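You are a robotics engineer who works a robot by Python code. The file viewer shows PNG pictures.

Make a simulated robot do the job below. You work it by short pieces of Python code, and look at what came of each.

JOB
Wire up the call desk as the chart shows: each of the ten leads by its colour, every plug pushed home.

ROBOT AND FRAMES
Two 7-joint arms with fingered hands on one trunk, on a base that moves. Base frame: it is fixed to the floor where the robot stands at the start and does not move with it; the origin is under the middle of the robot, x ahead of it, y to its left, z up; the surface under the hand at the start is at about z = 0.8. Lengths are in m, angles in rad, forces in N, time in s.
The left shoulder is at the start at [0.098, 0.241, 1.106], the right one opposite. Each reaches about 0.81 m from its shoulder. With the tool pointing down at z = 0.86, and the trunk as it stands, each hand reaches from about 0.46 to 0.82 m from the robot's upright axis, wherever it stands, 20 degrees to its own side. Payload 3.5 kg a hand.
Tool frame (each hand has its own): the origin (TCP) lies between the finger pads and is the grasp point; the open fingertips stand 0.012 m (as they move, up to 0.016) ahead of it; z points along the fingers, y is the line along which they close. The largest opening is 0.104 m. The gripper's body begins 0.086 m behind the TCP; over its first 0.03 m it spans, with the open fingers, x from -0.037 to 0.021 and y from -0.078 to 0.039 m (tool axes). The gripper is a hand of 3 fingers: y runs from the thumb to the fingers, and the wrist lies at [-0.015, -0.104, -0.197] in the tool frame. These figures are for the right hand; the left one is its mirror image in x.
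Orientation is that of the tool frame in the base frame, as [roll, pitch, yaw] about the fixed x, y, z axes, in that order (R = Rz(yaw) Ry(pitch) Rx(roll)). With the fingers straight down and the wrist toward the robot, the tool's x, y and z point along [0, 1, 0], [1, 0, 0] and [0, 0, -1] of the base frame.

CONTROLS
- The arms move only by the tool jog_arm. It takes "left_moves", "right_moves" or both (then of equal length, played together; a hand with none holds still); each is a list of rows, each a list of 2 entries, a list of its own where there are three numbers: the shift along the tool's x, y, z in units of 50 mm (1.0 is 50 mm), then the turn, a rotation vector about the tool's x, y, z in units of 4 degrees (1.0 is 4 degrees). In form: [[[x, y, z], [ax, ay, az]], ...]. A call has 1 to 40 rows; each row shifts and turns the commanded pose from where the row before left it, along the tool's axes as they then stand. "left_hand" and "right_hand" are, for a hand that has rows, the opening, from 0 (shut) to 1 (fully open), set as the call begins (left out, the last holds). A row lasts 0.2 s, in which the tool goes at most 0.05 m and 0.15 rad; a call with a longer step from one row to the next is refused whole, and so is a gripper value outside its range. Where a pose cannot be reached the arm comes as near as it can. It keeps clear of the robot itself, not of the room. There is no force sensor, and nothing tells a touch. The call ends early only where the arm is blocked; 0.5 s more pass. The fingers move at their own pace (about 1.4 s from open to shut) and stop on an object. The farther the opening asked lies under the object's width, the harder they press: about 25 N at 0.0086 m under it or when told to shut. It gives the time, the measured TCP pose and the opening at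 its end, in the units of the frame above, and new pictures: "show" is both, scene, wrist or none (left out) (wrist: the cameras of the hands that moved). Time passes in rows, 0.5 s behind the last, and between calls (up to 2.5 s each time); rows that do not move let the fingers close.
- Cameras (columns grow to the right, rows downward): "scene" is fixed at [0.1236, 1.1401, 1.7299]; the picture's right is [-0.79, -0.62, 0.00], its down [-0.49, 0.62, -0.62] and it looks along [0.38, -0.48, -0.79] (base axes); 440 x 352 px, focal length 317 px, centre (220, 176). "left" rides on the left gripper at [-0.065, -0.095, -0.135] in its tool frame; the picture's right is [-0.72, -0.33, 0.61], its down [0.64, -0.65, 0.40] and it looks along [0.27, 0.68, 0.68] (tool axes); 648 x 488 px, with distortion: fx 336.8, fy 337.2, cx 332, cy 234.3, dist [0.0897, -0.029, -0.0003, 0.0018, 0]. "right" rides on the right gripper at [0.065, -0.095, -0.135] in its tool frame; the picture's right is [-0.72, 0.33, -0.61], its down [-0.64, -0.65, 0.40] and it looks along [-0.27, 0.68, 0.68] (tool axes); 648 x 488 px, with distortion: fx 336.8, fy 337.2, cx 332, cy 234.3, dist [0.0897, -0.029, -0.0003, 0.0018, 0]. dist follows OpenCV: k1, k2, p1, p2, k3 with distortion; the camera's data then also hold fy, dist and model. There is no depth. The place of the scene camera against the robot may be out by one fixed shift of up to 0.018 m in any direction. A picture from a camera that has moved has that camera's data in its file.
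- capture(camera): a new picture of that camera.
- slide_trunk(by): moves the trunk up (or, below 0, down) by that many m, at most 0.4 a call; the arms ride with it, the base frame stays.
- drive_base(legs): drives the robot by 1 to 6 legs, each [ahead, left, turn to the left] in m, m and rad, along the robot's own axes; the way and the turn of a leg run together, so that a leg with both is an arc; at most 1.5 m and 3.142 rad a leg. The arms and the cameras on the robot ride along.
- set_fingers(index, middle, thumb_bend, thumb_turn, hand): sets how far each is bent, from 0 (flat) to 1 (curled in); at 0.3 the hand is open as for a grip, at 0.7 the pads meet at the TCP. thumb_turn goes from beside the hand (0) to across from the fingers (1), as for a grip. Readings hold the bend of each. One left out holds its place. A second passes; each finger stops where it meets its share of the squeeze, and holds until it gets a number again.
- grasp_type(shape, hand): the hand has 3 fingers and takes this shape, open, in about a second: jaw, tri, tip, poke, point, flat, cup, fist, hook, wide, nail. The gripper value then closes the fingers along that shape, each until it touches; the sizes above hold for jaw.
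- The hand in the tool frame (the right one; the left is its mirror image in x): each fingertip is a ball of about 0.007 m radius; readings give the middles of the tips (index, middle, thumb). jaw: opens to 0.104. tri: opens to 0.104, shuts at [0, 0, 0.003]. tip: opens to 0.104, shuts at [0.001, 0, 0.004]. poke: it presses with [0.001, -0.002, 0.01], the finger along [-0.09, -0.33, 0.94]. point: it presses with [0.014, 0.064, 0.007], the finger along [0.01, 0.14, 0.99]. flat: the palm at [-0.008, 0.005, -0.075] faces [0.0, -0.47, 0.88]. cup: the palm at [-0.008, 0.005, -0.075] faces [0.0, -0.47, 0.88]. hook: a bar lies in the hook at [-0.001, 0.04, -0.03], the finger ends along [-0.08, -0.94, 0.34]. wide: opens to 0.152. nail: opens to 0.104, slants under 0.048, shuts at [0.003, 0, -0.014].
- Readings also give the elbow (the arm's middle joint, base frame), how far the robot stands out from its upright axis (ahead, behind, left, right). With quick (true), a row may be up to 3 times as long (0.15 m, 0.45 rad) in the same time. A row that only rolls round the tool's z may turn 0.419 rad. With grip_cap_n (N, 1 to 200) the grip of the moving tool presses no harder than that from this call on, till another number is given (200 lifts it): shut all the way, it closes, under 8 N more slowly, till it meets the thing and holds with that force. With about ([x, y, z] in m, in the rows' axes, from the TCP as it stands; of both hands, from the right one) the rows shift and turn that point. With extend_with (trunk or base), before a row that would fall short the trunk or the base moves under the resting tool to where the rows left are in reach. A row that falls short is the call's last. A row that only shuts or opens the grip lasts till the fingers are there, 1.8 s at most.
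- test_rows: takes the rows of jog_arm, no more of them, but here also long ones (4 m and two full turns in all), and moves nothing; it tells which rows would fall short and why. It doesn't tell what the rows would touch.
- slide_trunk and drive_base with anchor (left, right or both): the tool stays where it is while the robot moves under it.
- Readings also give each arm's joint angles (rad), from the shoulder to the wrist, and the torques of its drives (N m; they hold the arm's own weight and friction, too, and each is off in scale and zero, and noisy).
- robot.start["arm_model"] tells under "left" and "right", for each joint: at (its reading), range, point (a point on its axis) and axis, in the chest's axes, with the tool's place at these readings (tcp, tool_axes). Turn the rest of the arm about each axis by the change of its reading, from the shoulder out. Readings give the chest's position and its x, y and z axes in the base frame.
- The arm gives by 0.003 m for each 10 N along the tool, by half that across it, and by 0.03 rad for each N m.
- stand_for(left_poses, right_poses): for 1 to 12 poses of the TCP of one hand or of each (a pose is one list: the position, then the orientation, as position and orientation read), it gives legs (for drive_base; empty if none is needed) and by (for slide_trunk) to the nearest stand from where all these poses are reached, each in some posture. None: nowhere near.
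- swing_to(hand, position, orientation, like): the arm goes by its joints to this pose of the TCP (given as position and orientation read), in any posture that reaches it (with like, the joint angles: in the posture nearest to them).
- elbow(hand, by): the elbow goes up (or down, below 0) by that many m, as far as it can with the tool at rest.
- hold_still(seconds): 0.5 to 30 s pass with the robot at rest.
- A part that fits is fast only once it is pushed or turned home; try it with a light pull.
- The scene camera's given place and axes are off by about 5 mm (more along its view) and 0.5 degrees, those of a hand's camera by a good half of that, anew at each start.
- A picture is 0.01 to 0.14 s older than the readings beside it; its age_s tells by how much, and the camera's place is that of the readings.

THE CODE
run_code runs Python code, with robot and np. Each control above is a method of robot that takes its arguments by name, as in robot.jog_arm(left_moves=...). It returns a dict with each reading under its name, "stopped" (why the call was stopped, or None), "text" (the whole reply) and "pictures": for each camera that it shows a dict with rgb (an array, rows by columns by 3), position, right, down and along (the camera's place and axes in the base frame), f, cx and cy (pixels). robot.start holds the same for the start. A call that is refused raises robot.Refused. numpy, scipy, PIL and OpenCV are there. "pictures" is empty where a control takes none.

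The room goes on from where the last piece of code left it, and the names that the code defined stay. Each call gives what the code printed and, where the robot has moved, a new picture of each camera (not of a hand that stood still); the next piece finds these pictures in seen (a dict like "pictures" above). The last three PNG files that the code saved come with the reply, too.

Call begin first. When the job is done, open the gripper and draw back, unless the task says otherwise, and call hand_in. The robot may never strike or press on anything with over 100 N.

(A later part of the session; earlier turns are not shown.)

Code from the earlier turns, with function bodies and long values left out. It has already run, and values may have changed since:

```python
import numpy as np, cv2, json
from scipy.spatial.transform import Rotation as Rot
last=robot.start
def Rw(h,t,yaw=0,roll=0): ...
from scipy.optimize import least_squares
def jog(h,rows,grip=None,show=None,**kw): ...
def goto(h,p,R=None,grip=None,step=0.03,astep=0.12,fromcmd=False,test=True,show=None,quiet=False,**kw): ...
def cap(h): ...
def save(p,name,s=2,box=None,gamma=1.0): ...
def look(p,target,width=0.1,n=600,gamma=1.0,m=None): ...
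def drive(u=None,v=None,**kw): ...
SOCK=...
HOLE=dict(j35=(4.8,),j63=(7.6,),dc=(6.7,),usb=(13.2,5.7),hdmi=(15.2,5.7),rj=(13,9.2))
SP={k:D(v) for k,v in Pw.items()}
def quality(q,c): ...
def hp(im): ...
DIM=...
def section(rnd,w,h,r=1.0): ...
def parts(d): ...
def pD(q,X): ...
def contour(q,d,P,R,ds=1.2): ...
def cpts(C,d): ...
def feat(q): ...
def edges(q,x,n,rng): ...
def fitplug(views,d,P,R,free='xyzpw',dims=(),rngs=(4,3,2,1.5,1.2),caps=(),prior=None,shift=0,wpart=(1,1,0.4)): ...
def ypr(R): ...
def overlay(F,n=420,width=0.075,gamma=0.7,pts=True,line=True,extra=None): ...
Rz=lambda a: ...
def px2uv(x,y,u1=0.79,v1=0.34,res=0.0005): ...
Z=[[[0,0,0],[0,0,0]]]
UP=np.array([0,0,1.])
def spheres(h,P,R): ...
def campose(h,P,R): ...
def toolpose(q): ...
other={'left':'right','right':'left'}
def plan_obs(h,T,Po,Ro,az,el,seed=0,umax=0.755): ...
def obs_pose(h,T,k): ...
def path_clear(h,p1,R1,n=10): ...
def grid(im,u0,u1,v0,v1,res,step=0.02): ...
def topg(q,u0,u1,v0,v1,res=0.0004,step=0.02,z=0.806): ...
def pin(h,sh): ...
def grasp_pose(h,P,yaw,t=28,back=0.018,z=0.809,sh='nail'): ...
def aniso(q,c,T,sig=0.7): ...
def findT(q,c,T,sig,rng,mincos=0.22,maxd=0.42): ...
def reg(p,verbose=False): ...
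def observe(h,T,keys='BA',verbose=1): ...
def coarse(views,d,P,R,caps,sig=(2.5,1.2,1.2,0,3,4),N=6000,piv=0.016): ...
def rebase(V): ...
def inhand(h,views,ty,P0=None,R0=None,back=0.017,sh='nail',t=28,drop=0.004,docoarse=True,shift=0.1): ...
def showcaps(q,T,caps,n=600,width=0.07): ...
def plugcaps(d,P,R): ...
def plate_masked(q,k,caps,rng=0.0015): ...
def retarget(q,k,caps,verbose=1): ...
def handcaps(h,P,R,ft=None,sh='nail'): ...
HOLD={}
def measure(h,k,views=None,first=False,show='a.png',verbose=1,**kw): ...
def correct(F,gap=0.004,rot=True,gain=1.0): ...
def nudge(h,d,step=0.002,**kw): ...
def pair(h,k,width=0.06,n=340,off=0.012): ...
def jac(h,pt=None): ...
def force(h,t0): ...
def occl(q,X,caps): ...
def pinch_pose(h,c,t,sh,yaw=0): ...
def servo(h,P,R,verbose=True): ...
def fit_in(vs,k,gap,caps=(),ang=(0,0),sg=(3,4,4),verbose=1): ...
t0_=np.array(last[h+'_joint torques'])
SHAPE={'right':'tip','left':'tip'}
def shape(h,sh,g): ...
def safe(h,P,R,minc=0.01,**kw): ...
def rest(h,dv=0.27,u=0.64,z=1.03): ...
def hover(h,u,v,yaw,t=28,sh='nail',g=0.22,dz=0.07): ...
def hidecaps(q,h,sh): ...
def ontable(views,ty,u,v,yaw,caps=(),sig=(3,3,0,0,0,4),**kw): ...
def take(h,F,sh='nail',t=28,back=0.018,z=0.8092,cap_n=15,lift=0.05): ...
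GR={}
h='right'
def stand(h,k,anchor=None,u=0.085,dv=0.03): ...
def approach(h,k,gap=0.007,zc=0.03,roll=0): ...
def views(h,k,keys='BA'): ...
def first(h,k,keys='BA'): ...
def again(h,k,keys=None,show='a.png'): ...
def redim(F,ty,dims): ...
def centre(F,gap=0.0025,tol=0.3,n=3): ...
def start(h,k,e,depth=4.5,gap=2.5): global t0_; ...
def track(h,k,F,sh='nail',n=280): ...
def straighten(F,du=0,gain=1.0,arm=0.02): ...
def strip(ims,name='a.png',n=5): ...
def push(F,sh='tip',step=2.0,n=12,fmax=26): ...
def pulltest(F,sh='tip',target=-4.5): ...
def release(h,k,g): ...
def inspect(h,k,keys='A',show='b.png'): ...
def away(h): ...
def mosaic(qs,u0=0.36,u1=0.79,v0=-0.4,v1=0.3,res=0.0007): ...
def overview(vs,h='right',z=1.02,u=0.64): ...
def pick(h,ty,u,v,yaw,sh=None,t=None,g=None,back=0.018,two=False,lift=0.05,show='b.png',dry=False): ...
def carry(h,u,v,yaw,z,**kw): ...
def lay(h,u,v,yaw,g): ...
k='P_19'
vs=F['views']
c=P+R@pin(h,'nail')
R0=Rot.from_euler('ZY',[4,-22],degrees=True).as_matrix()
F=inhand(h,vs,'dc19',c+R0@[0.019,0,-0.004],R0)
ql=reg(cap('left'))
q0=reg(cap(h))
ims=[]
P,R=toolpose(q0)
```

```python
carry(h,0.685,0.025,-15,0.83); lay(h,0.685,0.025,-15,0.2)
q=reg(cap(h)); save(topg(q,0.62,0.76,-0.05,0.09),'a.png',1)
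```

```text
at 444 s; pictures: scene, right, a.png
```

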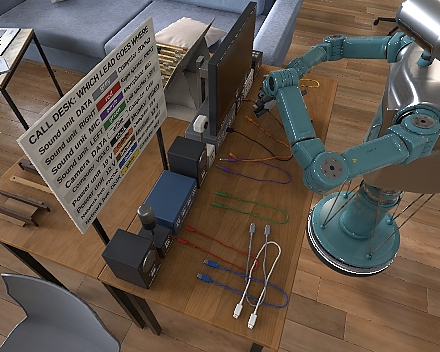

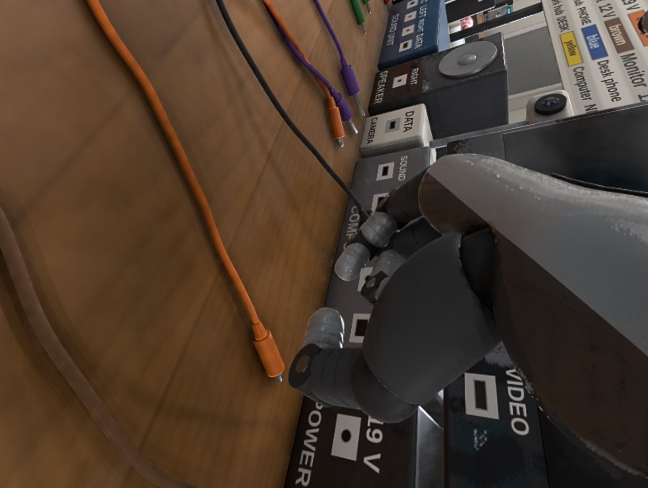

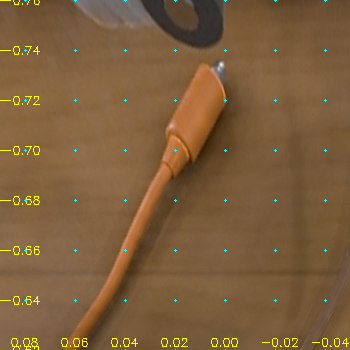

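```python
def escore(views,d,P,R,caps):
    tot=0
    for q in views:
        C=contour(q,d,P,R); X=cpts(C,d)@R.T+P; ok=~occl(q,X,caps)
        if ok.sum()<3: continue
        s,g=edges(q,pD(q,X[ok]),C[ok][:,4:6],1.5); tot+=(np.tanh(g/0.2)*np.exp(-(s/0.7)**2)-0.25).sum()
    return tot
def first(h,k,keys='BA',vs=None,pit=(0,-8,-16,-24)):
    G=GR[h]; vs=vs or views(h,k,keys); d=DIM[SOCK[k][2]]; P,R=toolpose(vs[0]); ft=np.array(last[h+'_fingertips']); c=P+R@ft[[0,2]].mean(0); caps=handcaps(h,P,R,ft,G['sh'])
    Rn=R@pinch_pose(h,c,G['t'],G['sh'])[1].T; res=[]
    for pt in pit:
        R0=Rn@Rot.from_euler('y',pt,degrees=True).as_matrix(); P0=c+R0@[G['back'],0,-G['drop']]; sig=np.array((2.5,1.2,1.2,0 if d['round'] else 3,3,4))
        for f in (1,0.5): P0,R0=coarse(vs,d,P0,R0,caps,sig*f,N=3000,piv=G['back'])
        res.append((escore(vs,d,P0,R0,caps),P0,R0))
    print('scores',[(round(a),round(ypr(b)[1])) for a,_,b in res]); _,P0,R0=max(res,key=lambda a:a[0])
    HOLD[h]=(R.T@(P0-P),R.T@R0); return measure(h,k,vs,sh=G['sh'])
F=pick(h,'dc19',0.726,0.005,-25,t=38,back=0.0175,lift=0.034)
approach(h,k,zc=0.0,roll=-8); F=first(h,k)
```

```text
dc19 [0.7244 0.006  0.806 ] [-28.2   0.    0. ] [0.09 0.06 0.17] 0.21
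sep closed 21.3 lifted 21.3 [  3.1   8.6 -13.2   3.2 -12.7 -14.6]
scores [(35, -2), (37, -4), (3, -13), (-1, -18)]
tip [ 0.7697 -0.0231  0.8404] ypr [ 0.4 -2.5 -7.5] sd [0.16 0.24 0.15 0.29 0.42] pinch in plug [-19.4   0.9   4.1] med 0.17
 plate right (0.97, array([ 0.  , -0.12, -0.02]), 0.14)
 plate left (0.96, array([ 0.  , -0.37, -0.27]), 0.89)
 plate left (0.95, array([ 0.  , -0.3 , -0.05]), 0.92)
tip [ 0.7696 -0.0225  0.8402] ypr [ 1.4 -2.  -7.5] sd [0.08 0.11 0.07 0.26 0.32] pinch in plug [-19.4   0.8   4.1] med 0.18
==> tip - socket (mm) [-4.94 -3.69  0.54] ypr [ 1.4 -2.  -7.5] n [7, 6, 7]
at 459 s; pictures: scene, right, left, b.png, a.png
```

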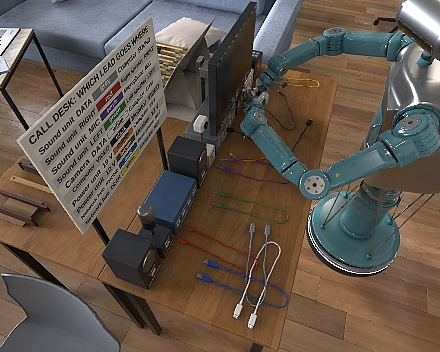

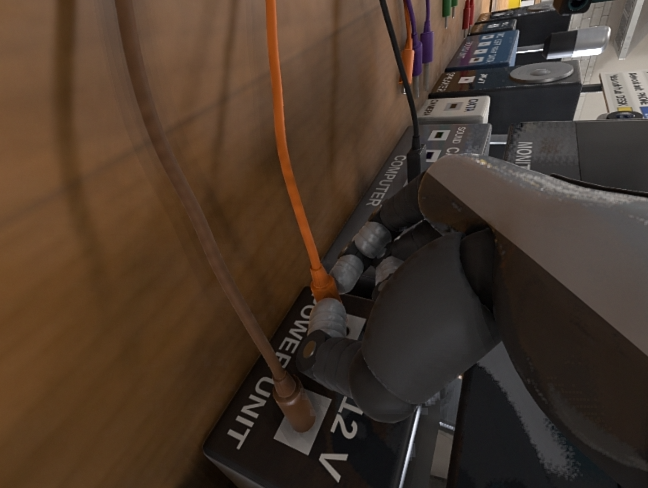

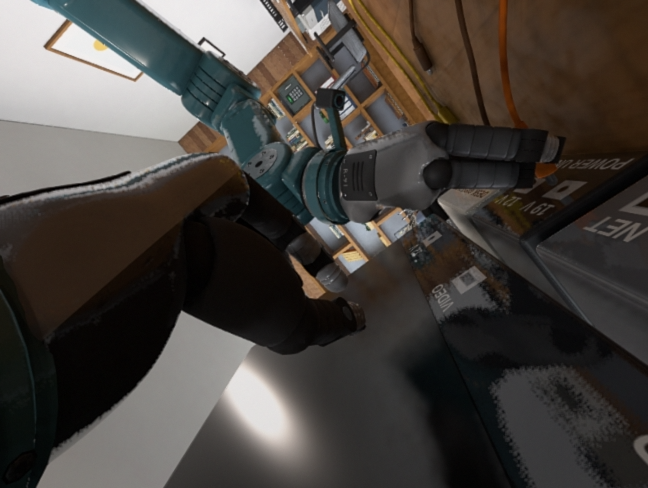

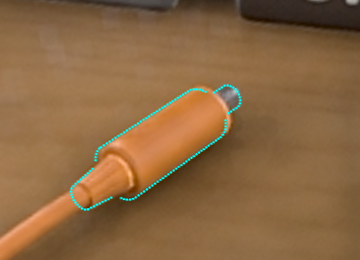

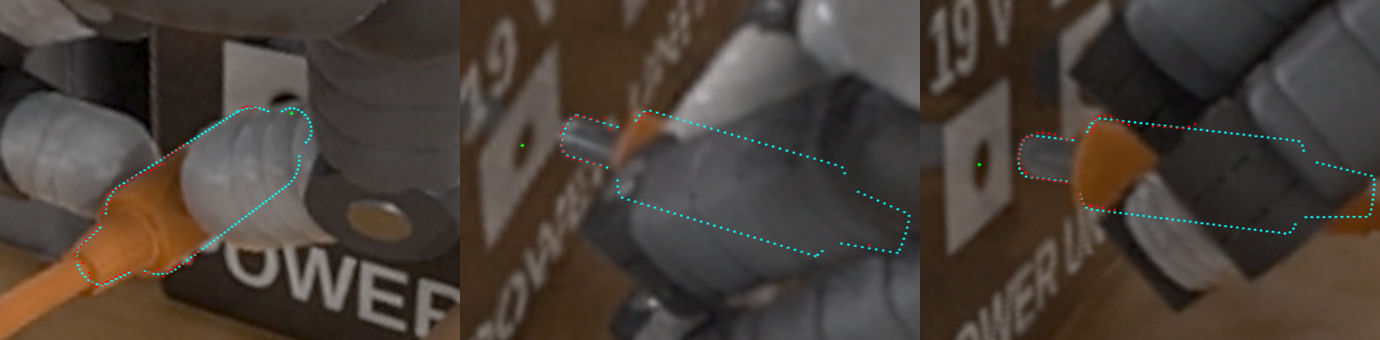

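```python
correct(F,0.0045); F=again(h,k,'BA'); G=redim(F,'dc19',('L','w','pl','pw'))
```

```text
tip [ 0.7698 -0.0182  0.8407] ypr [-0.2 -2.2 -7.6] sd [0.18 0.19 0.15 0.25 0.35] pinch in plug [-18.9   0.2   3.3] med 0.17
 plate right None
 plate left (0.98, array([ 0.  , -0.2 , -0.21]), 0.85)
 plate left (0.97, array([ 0.  , -0.28, -0.06]), 0.85)
tip [ 0.7698 -0.0181  0.8407] ypr [ 0.1 -2.1 -7.6] sd [0.08 0.08 0.06 0.21 0.28] pinch in plug [-18.8   0.2   3.2] med 0.2
==> tip - socket (mm) [-4.78  0.73  1.01] ypr [ 0.1 -2.1 -7.6] n [7, 7, 7]
{'L': 27.04, 'w': 11.52, 'pl': 8.92, 'pw': 5.92} [0.34 0.08 0.19 0.1 ] tip [-5.12  1.2   1.3 ] [ 0.6 -3.4 -7.7]
at 464 s; pictures: scene, right, left, a.png
```

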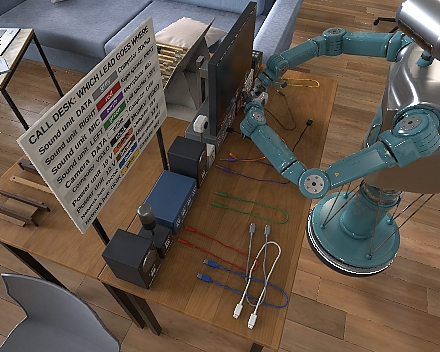

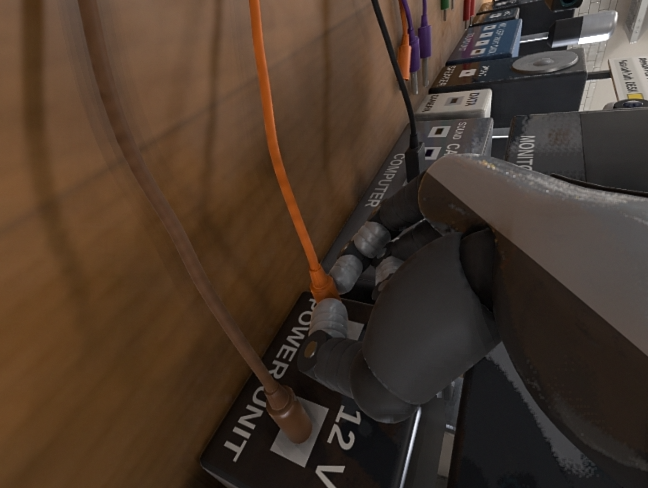

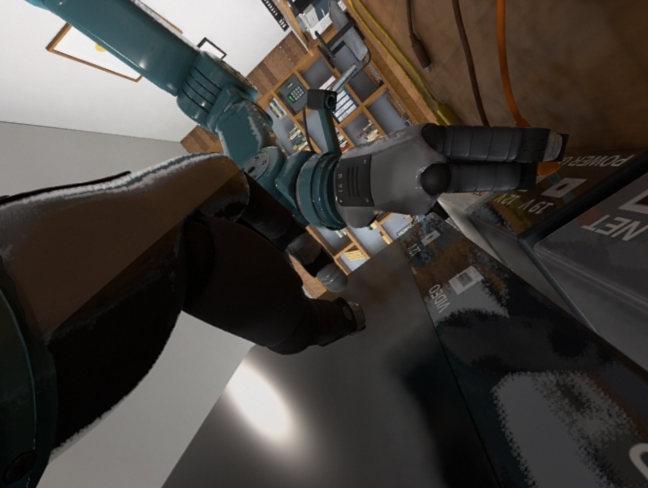

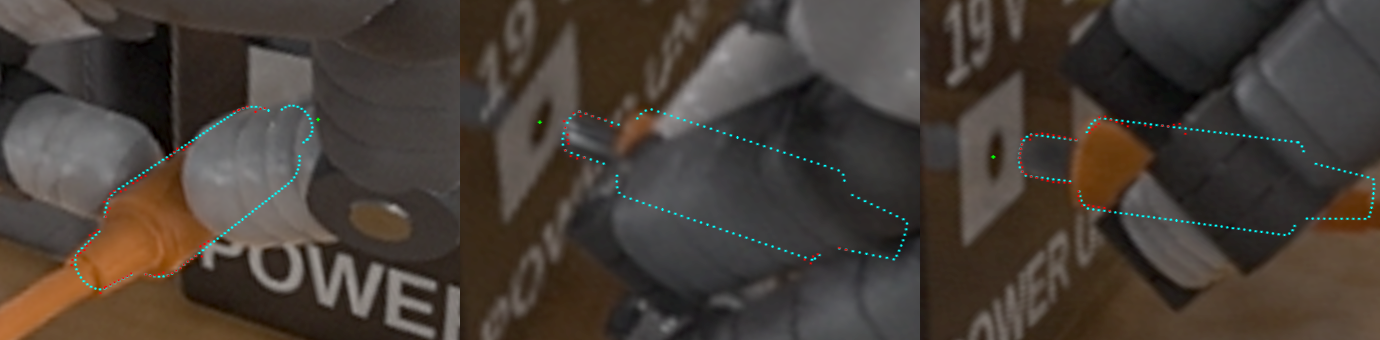

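```python
DIM['dc19'].update(w=11.6,h=11.6,pl=9.0,pw=5.7,ph=5.7)
F['P'],F['R'],F['tip']=G['P'],G['R'],G['P']+G['R'][:,0]*G['d']['pl']/1000; P,R=F['tool']; HOLD[h]=(R.T@(F['P']-P),R.T@F['R'])
correct(F,0.004); F=again(h,k,'BA',show='b.png'); e=centre(F); F=start(h,k,e,depth=5); save(F['im'],'a.png',1.5)
```

```text
tip [ 0.7703 -0.0197  0.8391] ypr [-1.4 -1.5 -7.5] sd [0.3  0.33 0.21 0.2  0.35] pinch in plug [-17.9  -0.5   3.4] med 0.16
 plate right None
 plate left (0.97, array([ 0.  , -0.27, -0.2 ]), 0.9)
 plate left (0.95, array([ 0.  , -0.18, -0.06]), 0.89)
tip [ 0.7711 -0.0205  0.8381] ypr [-3.1 -0.7 -7.5] sd [0.1  0.17 0.07 0.27 0.45] pinch in plug [-18.7  -0.6   4. ] med 0.2
==> tip - socket (mm) [-3.51 -1.74 -1.58] ypr [-3.1 -0.7 -7.5] n [8, 7, 6]
  left to go [-0.24 -0.14 -0.43]
  left to go [-0.17 -0.24 -0.56]
  left to go [0.65 0.93 0.39]
 gap 7.5 ang [-1.5 -4.7] F [-0.4  0.  -0.1] give -1.1 pinch [-13.1   2.    6.6] sep 12.6 x [2.9 1.9] med 0.07
at 472 s; pictures: scene, right, b.png, a.png
```

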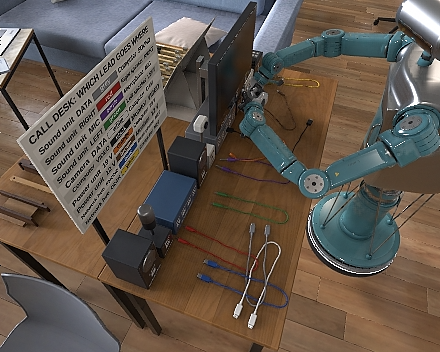

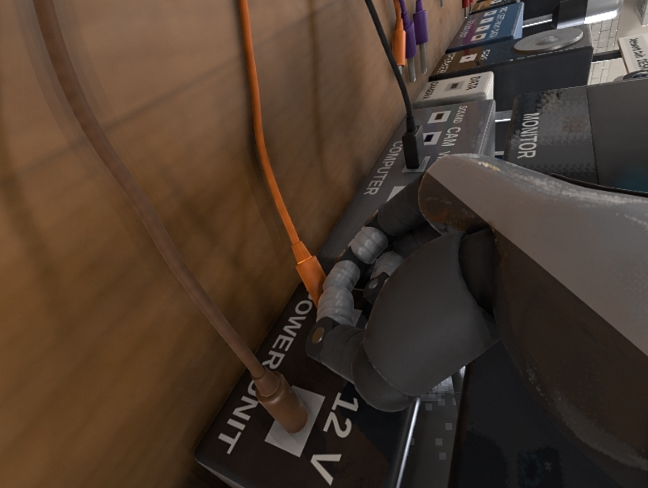

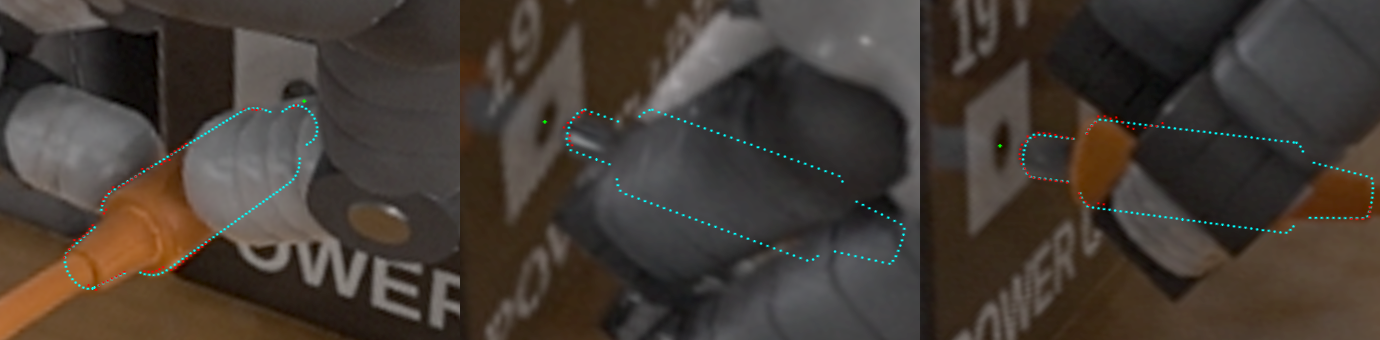

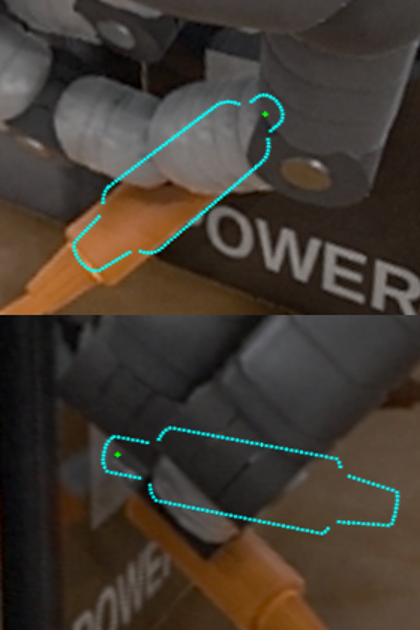

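```python
nudge(h,[-12,0,8],step=0.005); nudge(h,[-30,0,30],step=0.012)
goto(h,*pinch_pose(h,[0.69,-0.01,0.90],45,'nail'),step=0.015,quiet=True); shape(h,'tip',0.2)
q=reg(cap(h)); ql=reg(cap('left'))
save(np.hstack([topg(q,0.64,0.78,-0.09,0.07),look(ql,[0.745,-0.02,0.82],0.12,350,0.6)['rgb'][:len(np.arange(0.78,0.64,-0.0004))]]) if len(np.arange(0.78,0.64,-0.0004))==350 else topg(q,0.64,0.78,-0.09,0.07),'a.png',1)
```

```text
at 479 s; pictures: scene, right, a.png
```

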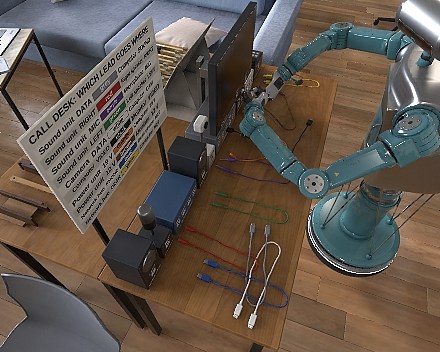

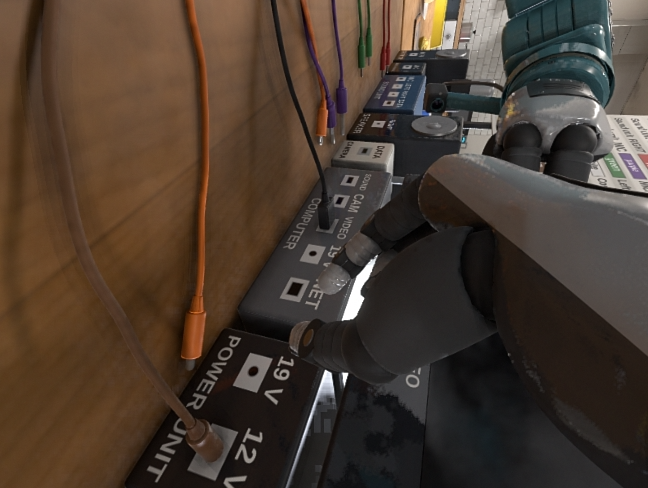

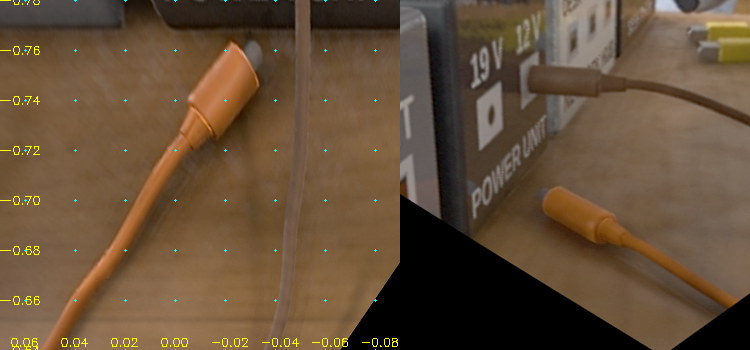

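```python
COL={'orange':(200,105,40),'brown':(125,80,55),'purple':(100,55,135),'red':(165,35,35),'green':(45,120,50),'yellow':(200,170,40),'blue':(35,70,150)}
CUR={'c':None}
def chroma(rgb):
    l=np.log(np.array(rgb,float)+12); return (l-l.mean())*1.6
def colour_ok(q,x,n,C):
    if CUR['c'] not in COL: return np.ones(len(x))
    ref=chroma(COL[CUR['c']]); m=np.linalg.norm(ref); U=x-n*1.4
    c=cv2.remap(feat(q),U[None,:,0].astype(np.float32),U[None,:,1].astype(np.float32),cv2.INTER_LINEAR)[0][:,1:]
    a=c@ref/m; ok=(a>0.4*m)&(a>0.85*np.linalg.norm(c,axis=1))
    return np.where(C[:,0]==1,a<0.55*m,ok)*1.0
import inspect as _insp
def fitplug(views,d,P,R,free='xyzpw',dims=(),rngs=(4,3,2,1.5,1.2),caps=(),prior=None,shift=0,wpart=(1,1,0.5)):
    d=dict(d); P=np.array(P,float); idx=['xyzrpw'.index(c) for c in free]; nf=len(idx); nd=len(dims); SH=np.zeros((len(views),2))
    def unpack(x):
        e=np.zeros(6); e[idx]=x[:nf]; dd=dict(d)
        for k,v in zip(dims,x[nf:nf+nd]): dd[k]=d[k]+v
        if dd['round']: dd['h']=dd['w']; dd['ph']=dd['pw']
        return P+e[:3]/1000,R@Rot.from_rotvec(e[3:],degrees=True).as_matrix(),dd,SH+(x[nf+nd:].reshape(-1,2) if shift else 0)
    small=[(c,r-0.002) for c,r in caps]
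    for rng in rngs:
        M=[]
        for i,q in enumerate(views):
            C=contour(q,d,P,R); X=cpts(C,d)@R.T+P; x=pD(q,X)+SH[i]
            hid=occl(q,X,caps)
            if CUR['c'] in COL and CUR['c']!='brown': hid=np.where(C[:,0]==1,hid,occl(q,X,small))
            ok=~hid&(x[:,0]>6)&(x[:,0]<641)&(x[:,1]>6)&(x[:,1]<481); C=C[ok]; x=x[ok]
            if len(C)<3: M.append(None); continue
            s,g=edges(q,x,C[:,4:6],rng); xe=x+C[:,4:6]*s[:,None]
            w=np.clip(g/0.15,0,1)*np.array(wpart)[C[:,0].astype(int)]*colour_ok(q,xe,C[:,4:6],C)
            M.append((C,xe,w))
        def f(x):
            P2,R2,dd,sh=unpack(x); r=[]
            for q,m,s in zip(views,M,sh):
                if m is not None: r.append(m[2]*(((pD(q,cpts(m[0],dd)@R2.T+P2)+s-m[1])*m[0][:,4:6]).sum(1))/0.3)
            r.append(x[:nf+nd]*0.05)
            if shift: r.append(sh.ravel()/shift)
            if prior: r.append(prior(P2,R2,dd))
            return np.concatenate(r)
        o=least_squares(f,np.zeros(nf+nd+(2*len(views) if shift else 0)),loss='cauchy',f_scale=max(1.2,rng*0.8),max_nfev=15)
        P,R,d,SH=unpack(o.x)
    sd=np.sqrt(np.diag(np.linalg.pinv(o.jac.T@o.jac))); r=abs(o.fun)
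    return dict(P=P,R=R,d=d,M=M,SH=SH,sd=sd[:nf+nd],med=np.median(r[r>1e-6])*0.3,views=views)
CUR['c']='orange'
F=ontable([q,ql],'dc19',0.754,-0.027,-33,caps=hidecaps(q,h,'tip')); F['k']=k; F['caps']=()
G=fitplug([q,ql],DIM['dc19'],F['P'],F['R'],dims=('L','w','pl','pw','s0','s1','sl'),rngs=(2,1.5,1.2),shift=0.2); print({a:round(float(b),1) for a,b in G['d'].items()},G['P'])
save(overlay(G,450,0.06)[70:-70],'b.png',1)
def take(h,F,sh='nail',t=28,back=0.018,z=0.8092,cap_n=15,lift=0.05):
    g,Rg=grasp_pose(h,F['P'],F['yaw'],t=t,back=back,z=z,sh=sh)
    safe(h,g+UP*0.018,Rg,step=0.02); servo(h,g+UP*0.003,Rg,False); servo(h,g,Rg,False)
    r=jog(h,Z,0.0,grip_cap_n=cap_n); s0=np.array(r[h+'_fingertips']); P,R=toolpose(reg(cap(h))); print('tips z',(s0[[0,2]]@R.T+P)[:,2])
    nudge(h,[0,0,10],step=0.004); nudge(h,[0,0,lift*1000-10],step=0.012); ft=np.array(last[h+'_fingertips'])
    print('sep closed %.1f lifted %.1f'%(np.linalg.norm(s0[0]-s0[2])*1000,np.linalg.norm(ft[0]-ft[2])*1000),ft[[0,2]].ravel()*1000)
    HOLD.pop(h,None); GR[h]=dict(sh=sh,t=t,back=back,drop=z+0.0006-0.8-F['d']['h']/2000)
safe('left',[0.68,0.14,1.0],Rw('left',60,-25))
take(h,F,sh='tip',t=54,back=0.019,z=0.8076,cap_n=8,lift=0.015)
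q=reg(cap(h)); P,R=toolpose(q); save(np.hstack([look(x,P,0.07,450,0.7)['rgb'] for x in (q,reg(cap('left')))]),'a.png',1)
```

```text
dc19 [ 0.7532 -0.0276  0.8058] [-38.3   0.    0. ] [0.24 0.24 0.16] 0.19
{'round': 1.0, 'L': 28.0, 'w': 11.4, 'h': 11.4, 'pl': 8.2, 'pw': 5.3, 'ph': 5.3, 's0': 5.7, 's1': 6.4, 'sl': 8.5} [ 0.7488 -0.0301  0.8096]
tips z [0.8082 0.8094]
sep closed 21.0 lifted 21.0 [  0.5  10.6   3.8  -0.9 -10.3   2.9]
at 487 s; pictures: scene, right, left, b.png, a.png
```

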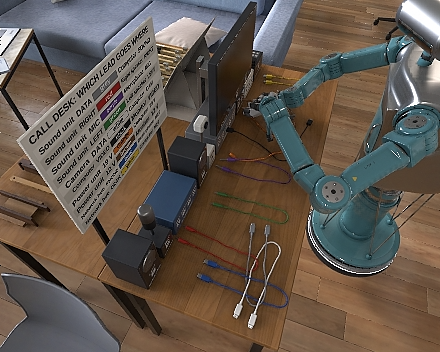

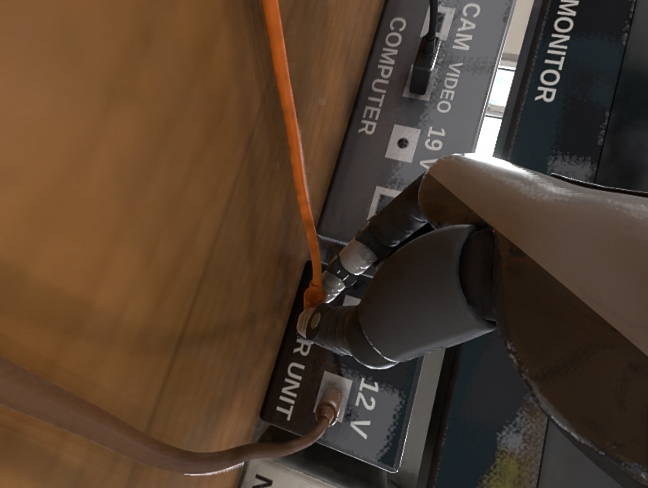

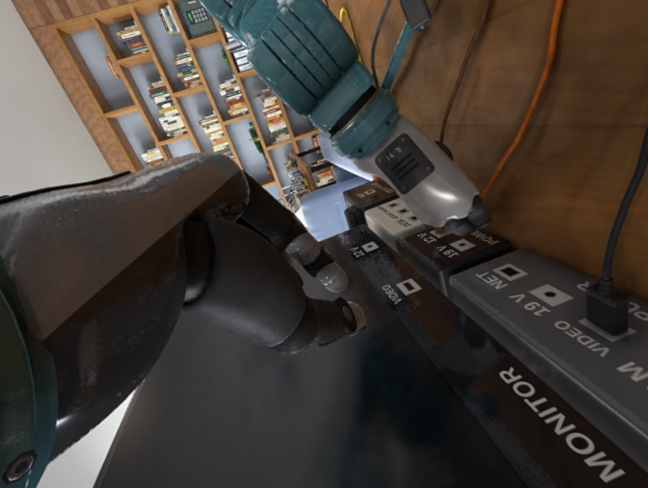

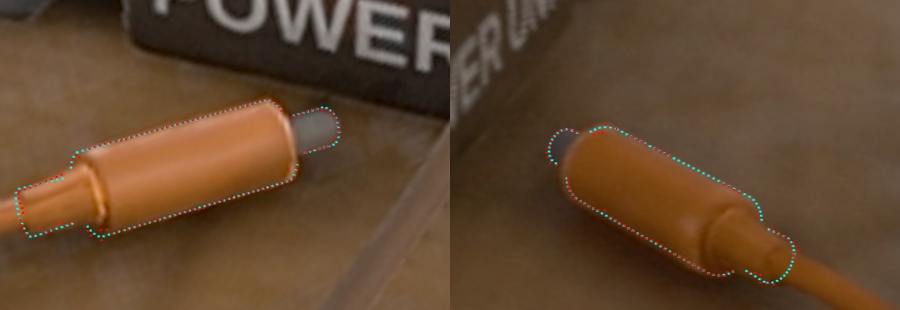

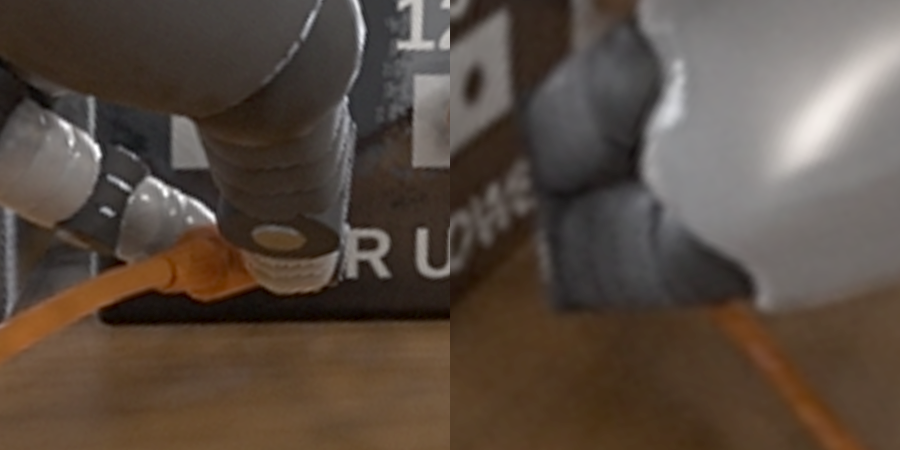

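```python
DIM['dc19'].update(w=11.3,h=11.3,L=27.6,pl=8.8,pw=5.5,ph=5.5,s0=7.2,s1=5.0,sl=9.5)
nudge(h,[-8,5,18],step=0.01); approach(h,k,zc=0.002); F=first(h,k,pit=(4,0,-6,-12)); print(np.array(last[h+'_fingertips'])[[0,2]].ravel()*1000)
```

```text
scores [(49, -1), (53, -2), (47, -2), (36, -2)]
tip [ 0.7664 -0.0207  0.8392] ypr [-1.2 -1.5  0.1] sd [0.2  0.22 0.14 0.25 0.5 ] pinch in plug [-19.1  -1.1   4.2] med 0.25
 plate right None
 plate left (0.98, array([ 0.  , -0.2 , -0.18]), 1.0)
 plate left (0.97, array([ 0.  , -0.35, -0.07]), 1.0)
tip [ 0.7665 -0.0204  0.8392] ypr [-0.7 -1.5  0.1] sd [0.11 0.11 0.07 0.17 0.44] pinch in plug [-19.2  -1.1   4.2] med 0.25
==> tip - socket (mm) [-8.09 -1.61 -0.41] ypr [-0.7 -1.5  0.1] n [7, 8, 8]
[  0.5  10.6   3.8  -0.4 -12.1   2.5]
at 496 s; pictures: scene, right, left, a.png
```

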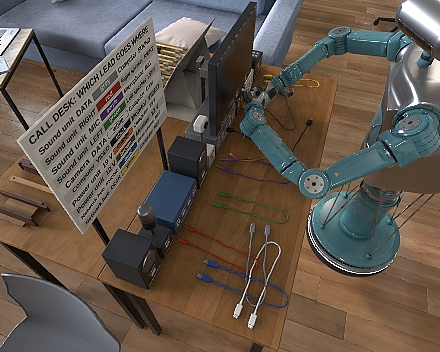

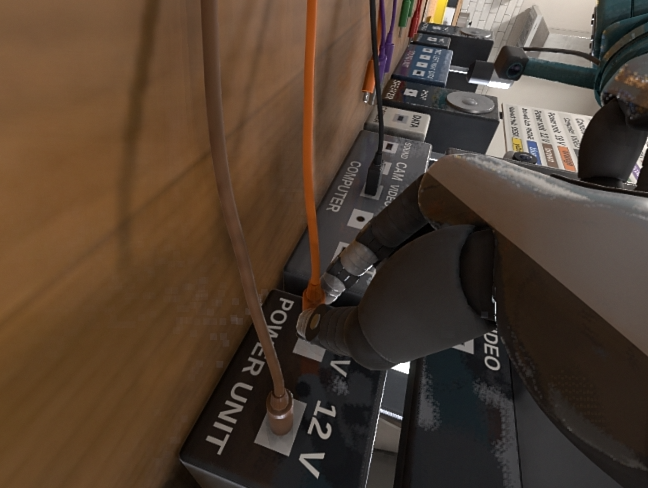

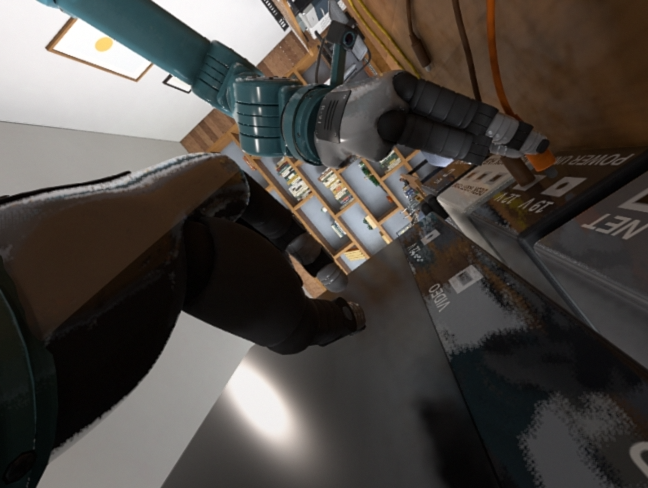

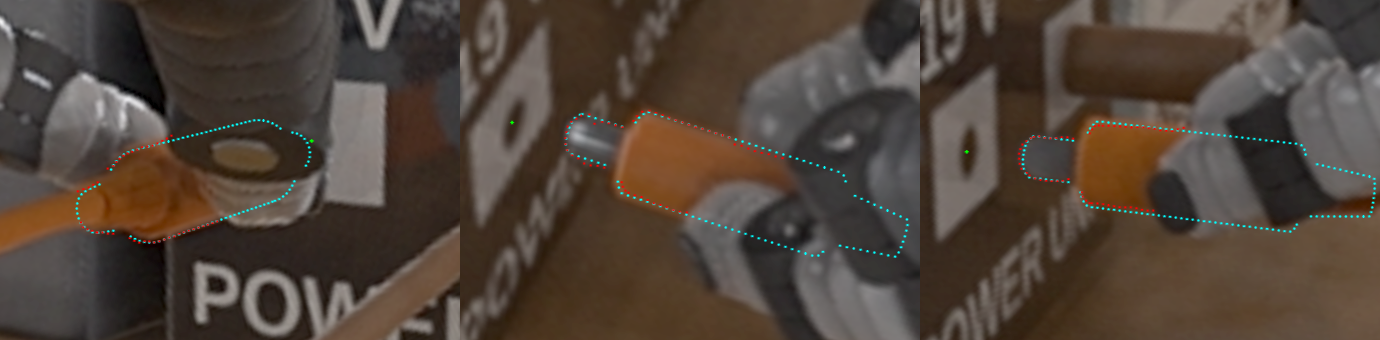

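```python
correct(F,0.003); F=again(h,k,'BA',show='b.png'); e=(SP[k]-[0.0025,0,0]-F['tip'])*1000
if abs(e[1:]).max()>0.35: e=centre(F,n=2)
F=start(h,k,e,depth=4.5); save(F['im'],'a.png',1.5)
```

```text
tip [ 0.7721 -0.017   0.841 ] ypr [2.3 0.5 0.1] sd [0.17 0.3  0.22 0.25 0.5 ] pinch in plug [-19.   -1.8   3. ] med 0.18
 plate right None
 plate left (0.97, array([ 0.  , -0.09,  0.05]), 0.81)
 plate left (0.96, array([ 0.  , -0.02, -0.01]), 0.8)
tip [ 0.7723 -0.017   0.8409] ypr [3.9 0.5 0.1] sd [0.08 0.13 0.07 0.2  0.43] pinch in plug [-19.2  -1.1   3.2] med 0.21
==> tip - socket (mm) [-2.32  1.81  1.22] ypr [3.9 0.5 0.1] n [7, 8, 9]
  left to go [ 0.48 -0.34  0.34]
  left to go [ 0.36 -0.17  0.48]
 gap 6.0 ang [ 2.4 -1.6] F [ 4.1 -0.4 -0. ] give 2.7 pinch [-19.2  -2.1   4.5] sep 21.7 x [ 1.  -0.4] med 0.17
at 503 s; pictures: scene, right, b.png, a.png
```

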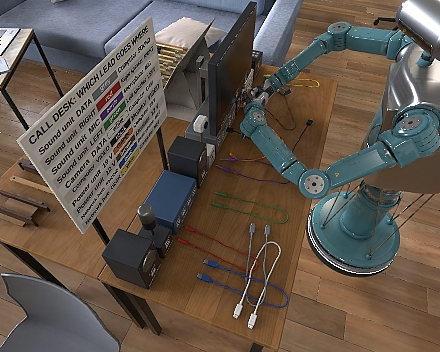

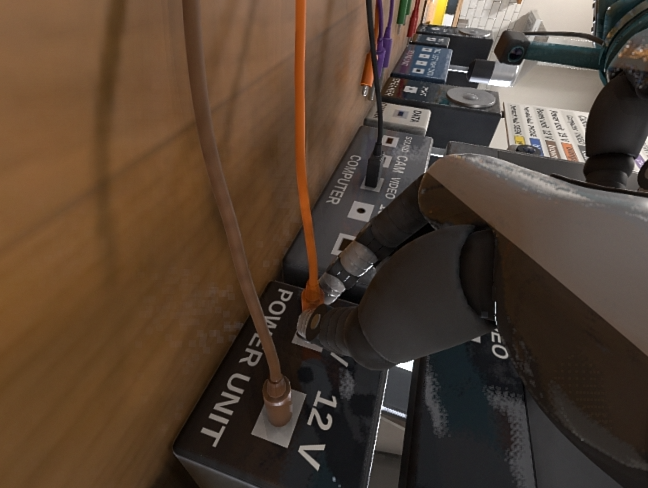

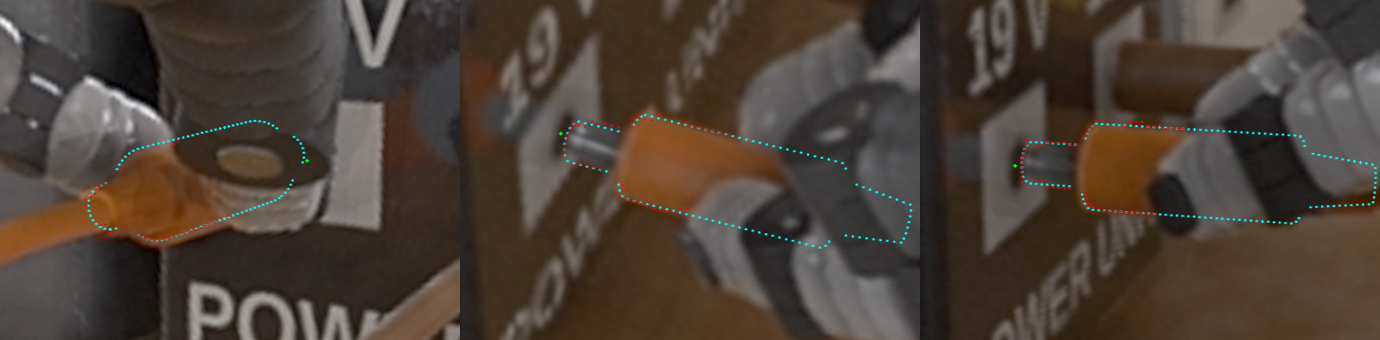

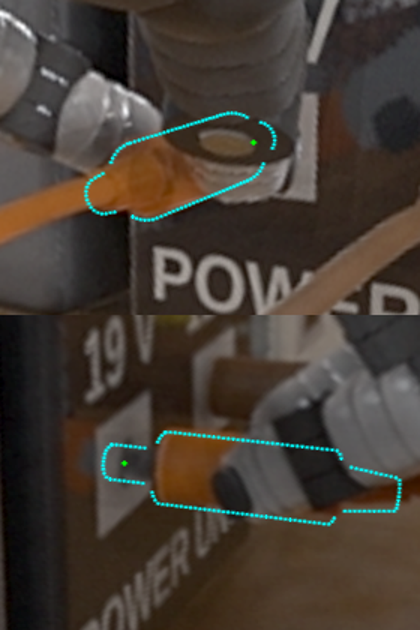

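```python
def regrip(F,back=0.021,dz=0.0004,t=55,cap_n=20):
    global t0_
    h,k=F['h'],F['k']; d=F['d']
    if F['f'][0]>2: nudge(h,[-min(3,F['f'][0]*0.35),0,0])
    jog(h,Z,(d['w']+7)/104); nudge(h,[-3,0,5],step=0.004); F=track(h,k,F,SHAPE[h])
    assert SHAPE[h]=='tip' and abs(F['ang']).max()<9 and F['med']<0.3
    c=F['P']-F['R'][:,0]*back+[0,0,dz]
    servo(h,*pinch_pose(h,c,t,'tip'),False); servo(h,*pinch_pose(h,c,t,'tip'),False); t0_=np.array(last[h+'_joint torques'])
    jog(h,Z,0.0,grip_cap_n=cap_n); return track(h,k,F,'tip')
def again(h,k,keys=None,show='a.png'):
    vs=views(h,k,keys) if keys else [reg(cap(h)),reg(cap(other[h]))]; P,R=toolpose(vs[0]); d=DIM[SOCK[k][2]]
    caps=handcaps(h,P,R,sh=GR[h]['sh']); P0,R0=P+R@HOLD[h][0],R@HOLD[h][1]; res=[]
    for dz in (0,-0.001):
        a,b=coarse(vs,d,P0+UP*dz,R0,caps,(0.8,0.6,0.8,0 if d['round'] else 1,1.5,1.5),N=3000); res.append((escore(vs,d,a,b,caps),a,b))
    _,P0,R0=max(res,key=lambda a:a[0]); HOLD[h]=(R.T@(P0-P),R.T@R0)
    return measure(h,k,vs,sh=GR[h]['sh'],show=show,verbose=0)
F=regrip(F); F=push(F)
```

```text
gap 10.8 ang [  7.  -10.3] F [-1.7 -1.4  1.3] give 0.2 pinch [-14.1   0.7  13.2] sep 32.7 x [-0.2  0.1] med 0.11
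Traceback (most recent call last):
  File "code80", line 18, in <module>
    F=regrip(F); F=push(F)
  File "code80", line 7, in regrip
    assert SHAPE[h]=='tip' and abs(F['ang']).max()<9 and F['med']<0.3
           ^^^^^^^^^^^^^^^^^^^^^^^^^^^^^^^^^^^^^^^^^^^^^^^^^^^^^^^^^^
AssertionError
at 505 s; pictures: scene, right
```

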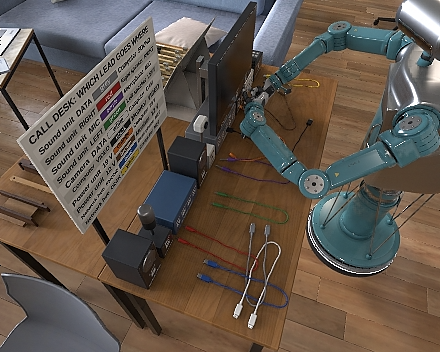

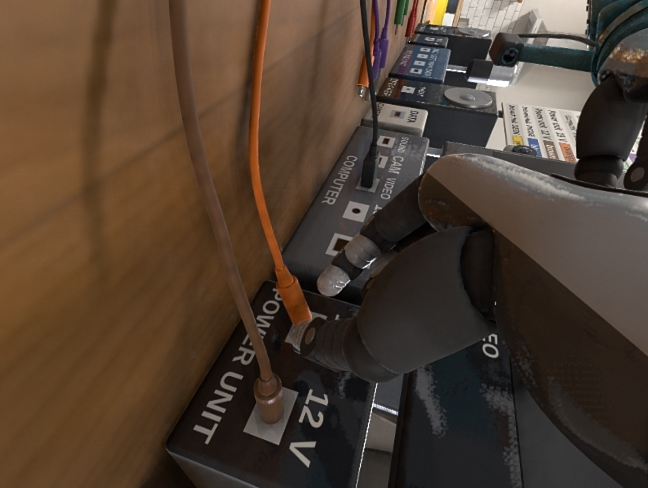

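```python
vs=[reg(cap(h)),reg(cap('left'))]
save(np.hstack([look(q,SP[k]-[0.018,0,0.005],0.07,600,0.65,450)['rgb'] for q in vs]),'a.png',1)
```

```text
at 505 s; pictures: a.png
```

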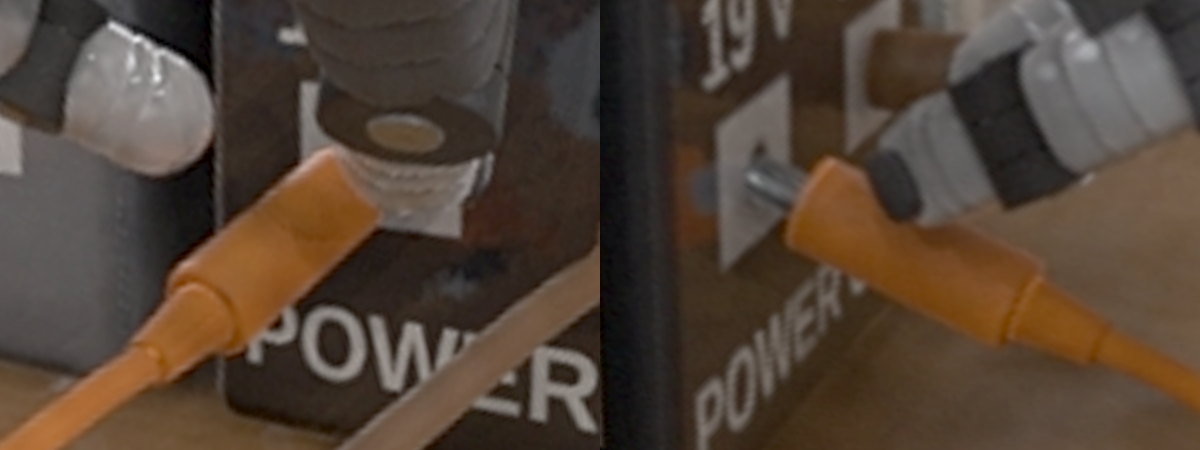

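```python
d=DIM['dc19']; caps=hidecaps(vs[0],h,'tip'); R0=Rot.from_euler('ZY',[0,-22],degrees=True).as_matrix(); P0=SP[k]+[-0.001,0,-0.002]-R0[:,0]*0.0088
for f in (1,0.5): P0,R0=coarse(vs,d,P0,R0,caps,np.array((1.5,1,1,0,4,5))*f,piv=0)
F=fitplug(vs,d,P0,R0,caps=caps,rngs=(2,1.5,1.2),shift=0.1); print((F['P']-SP[k])*1000,ypr(F['R']),F['med']); save(overlay(F,400,0.06,pts=False)[40:-40],'b.png',1)
c=F['P']-F['R'][:,0]*0.019
servo(h,*pinch_pose(h,c+UP*0.003,61,'tip'),False); servo(h,*pinch_pose(h,c,61,'tip'),False)
jog(h,Z,0.0,grip_cap_n=10); nudge(h,[-10,0,0],step=0.004)
GR[h]=dict(sh='tip',t=61+float(ypr(F['R'])[1]),back=0.019,drop=0.0005); HOLD.pop(h,None)
approach(h,k,zc=0.0); F=first(h,k,pit=(6,0,-6))
```

```text
[-8.5843  0.2392 -3.3387] [ -5.9 -19.1   2.1] 0.2722912865503038
scores [(50, -1), (55, -2), (45, -2)]
tip [ 0.7685 -0.0175  0.8404] ypr [-0.2 -2.   0.4] sd [0.15 0.25 0.17 0.26 0.49] pinch in plug [-19.6  -0.3   0.3] med 0.17
 plate right None
 plate left (0.97, array([ 0.  , -0.18, -0.21]), 0.94)
 plate left (0.97, array([ 0.  , -0.43, -0.06]), 0.92)
tip [ 0.7685 -0.0173  0.8404] ypr [-0.1 -1.9  0.4] sd [0.07 0.1  0.07 0.18 0.31] pinch in plug [-19.7  -0.4   0.3] med 0.18
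==> tip - socket (mm) [-6.04  1.49  0.73] ypr [-0.1 -1.9  0.4] n [8, 8, 9]
at 516 s; pictures: scene, right, b.png, a.png
```

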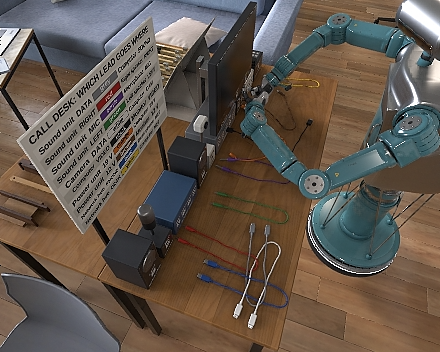

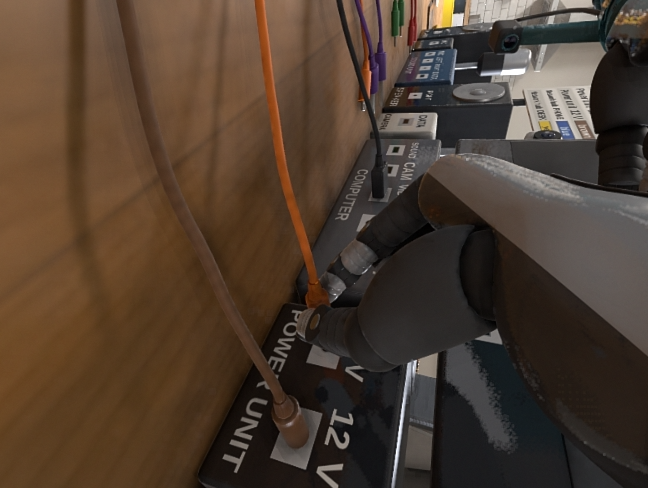

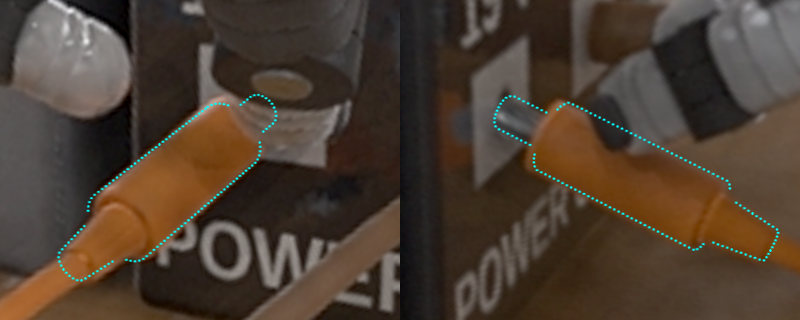

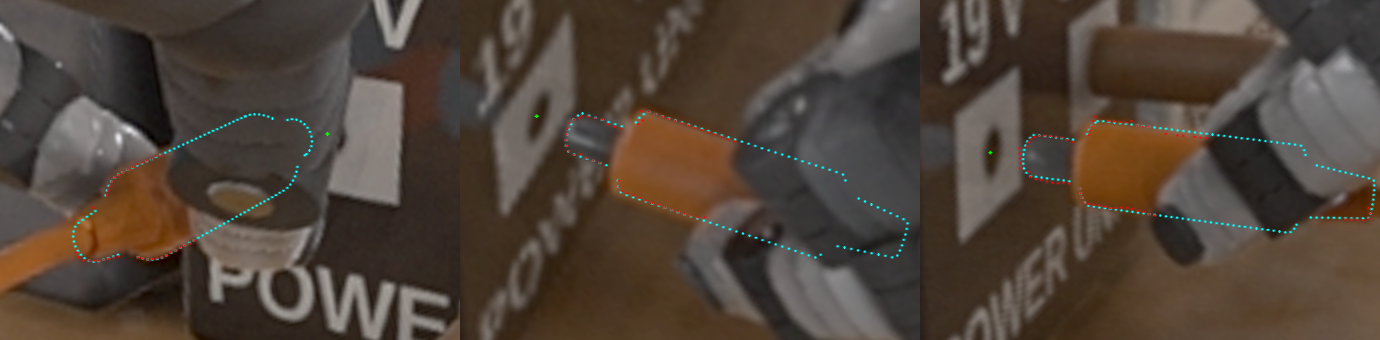

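```python
DIM['dc19'].update(L=28,pl=8.4); DIM['dc12'].update(L=27.8,pl=8.4)
def enter(F,keys=None,depth=4.5,tol=0.4):
    h,k=F['h'],F['k']; correct(F,0.003); F=again(h,k,keys,show='b.png'); e=(SP[k]-[0.0025,0,0]-F['tip'])*1000
    assert abs(e[1:]).max()<2.5 and F['med']<0.3,'doubtful'
    if abs(e[1:]).max()>tol: e=centre(F,n=2)
    return start(h,k,e,depth=depth)
F=enter(F,'BA'); jog(h,Z,0.0,grip_cap_n=20); F=push(F)
```

```text
tip [ 0.7719 -0.0171  0.8409] ypr [ 2.2 -1.4  0.3] sd [0.17 0.31 0.19 0.29 0.62] pinch in plug [-20.5  -0.8   0.2] med 0.23
tip [ 0.7721 -0.0174  0.841 ] ypr [ 1.9 -1.6  0.3] sd [0.08 0.13 0.08 0.22 0.35] pinch in plug [-20.7  -0.6   0.1] med 0.19
==> tip - socket (mm) [-2.48  1.37  1.37] ypr [ 1.9 -1.6  0.3] n [8, 8, 8]
  left to go [-0.51 -0.53 -0.27]
  left to go [0.29 0.04 1.28]
 gap 9.2 ang [-2.7 -1.3] F [ 7.9  0.7 -1.5] give 1.6 pinch [-18.1  -2.7  -0.1] sep 21.3 x [1.3 2.8] med 0.16
 gap 8.3 ang [-1.9 -1.6] F [ 9.6  0.1 -1.5] give 3.0 pinch [-19.1  -1.2  -0.2] sep 19.8 x [1.3 3.1] med 0.22
 gap 8.5 ang [-4.6  2.7] F [11.  -1.4 -0. ] give 4.6 pinch [-18.4  -2.5  -0.2] sep 19.8 x [1.3 3.1] med 0.18
 gap 9.4 ang [-2.9 -1.8] F [19.  -0.6 -2. ] give 6.3 pinch [-17.4  -3.1   0.5] sep 18.2 x [1.4 3.1] med 0.17
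 gap 5.1 ang [ 5.1 -4.2] F [ 8.8  0.9 -2.2] give 0.5 pinch [-15.   -1.7  -1.1] sep 15.8 x [3.4 3.3] med 0.17
 gap 5.0 ang [ 0.5 -1.6] F [ 5.1 -1.   0.3] give 0.7 pinch [-12.8  -2.4   0.6] sep 16.9 x [2.2 3. ] med 0.16
 gap 4.7 ang [-1.8 -1.9] F [ 5.5 -2.2  1.6] give 2.3 pinch [-12.7  -1.9   0.8] sep 16.2 x [2.2 3.1] med 0.20
 gap 4.3 ang [-6.3 -0.2] F [10.3 -1.  -1.1] give 3.2 pinch [-12.2  -2.2   1. ] sep 16.8 x [2.2 3.9] med 0.22
 gap 4.4 ang [-4.3 -0.8] F [10.2 -5.1  0.5] give 4.2 pinch [-11.5  -2.3   0.5] sep 16.7 x [1.8 5.9] med 0.16
 gap 2.5 ang [-5.5 -0. ] F [10.4 -4.3 -2.5] give 3.4 pinch [-10.4  -3.2   1.7] sep 17.0 x [2.1 5.8] med 0.15
HALT
at 532 s; pictures: scene, right, b.png, a.png
```

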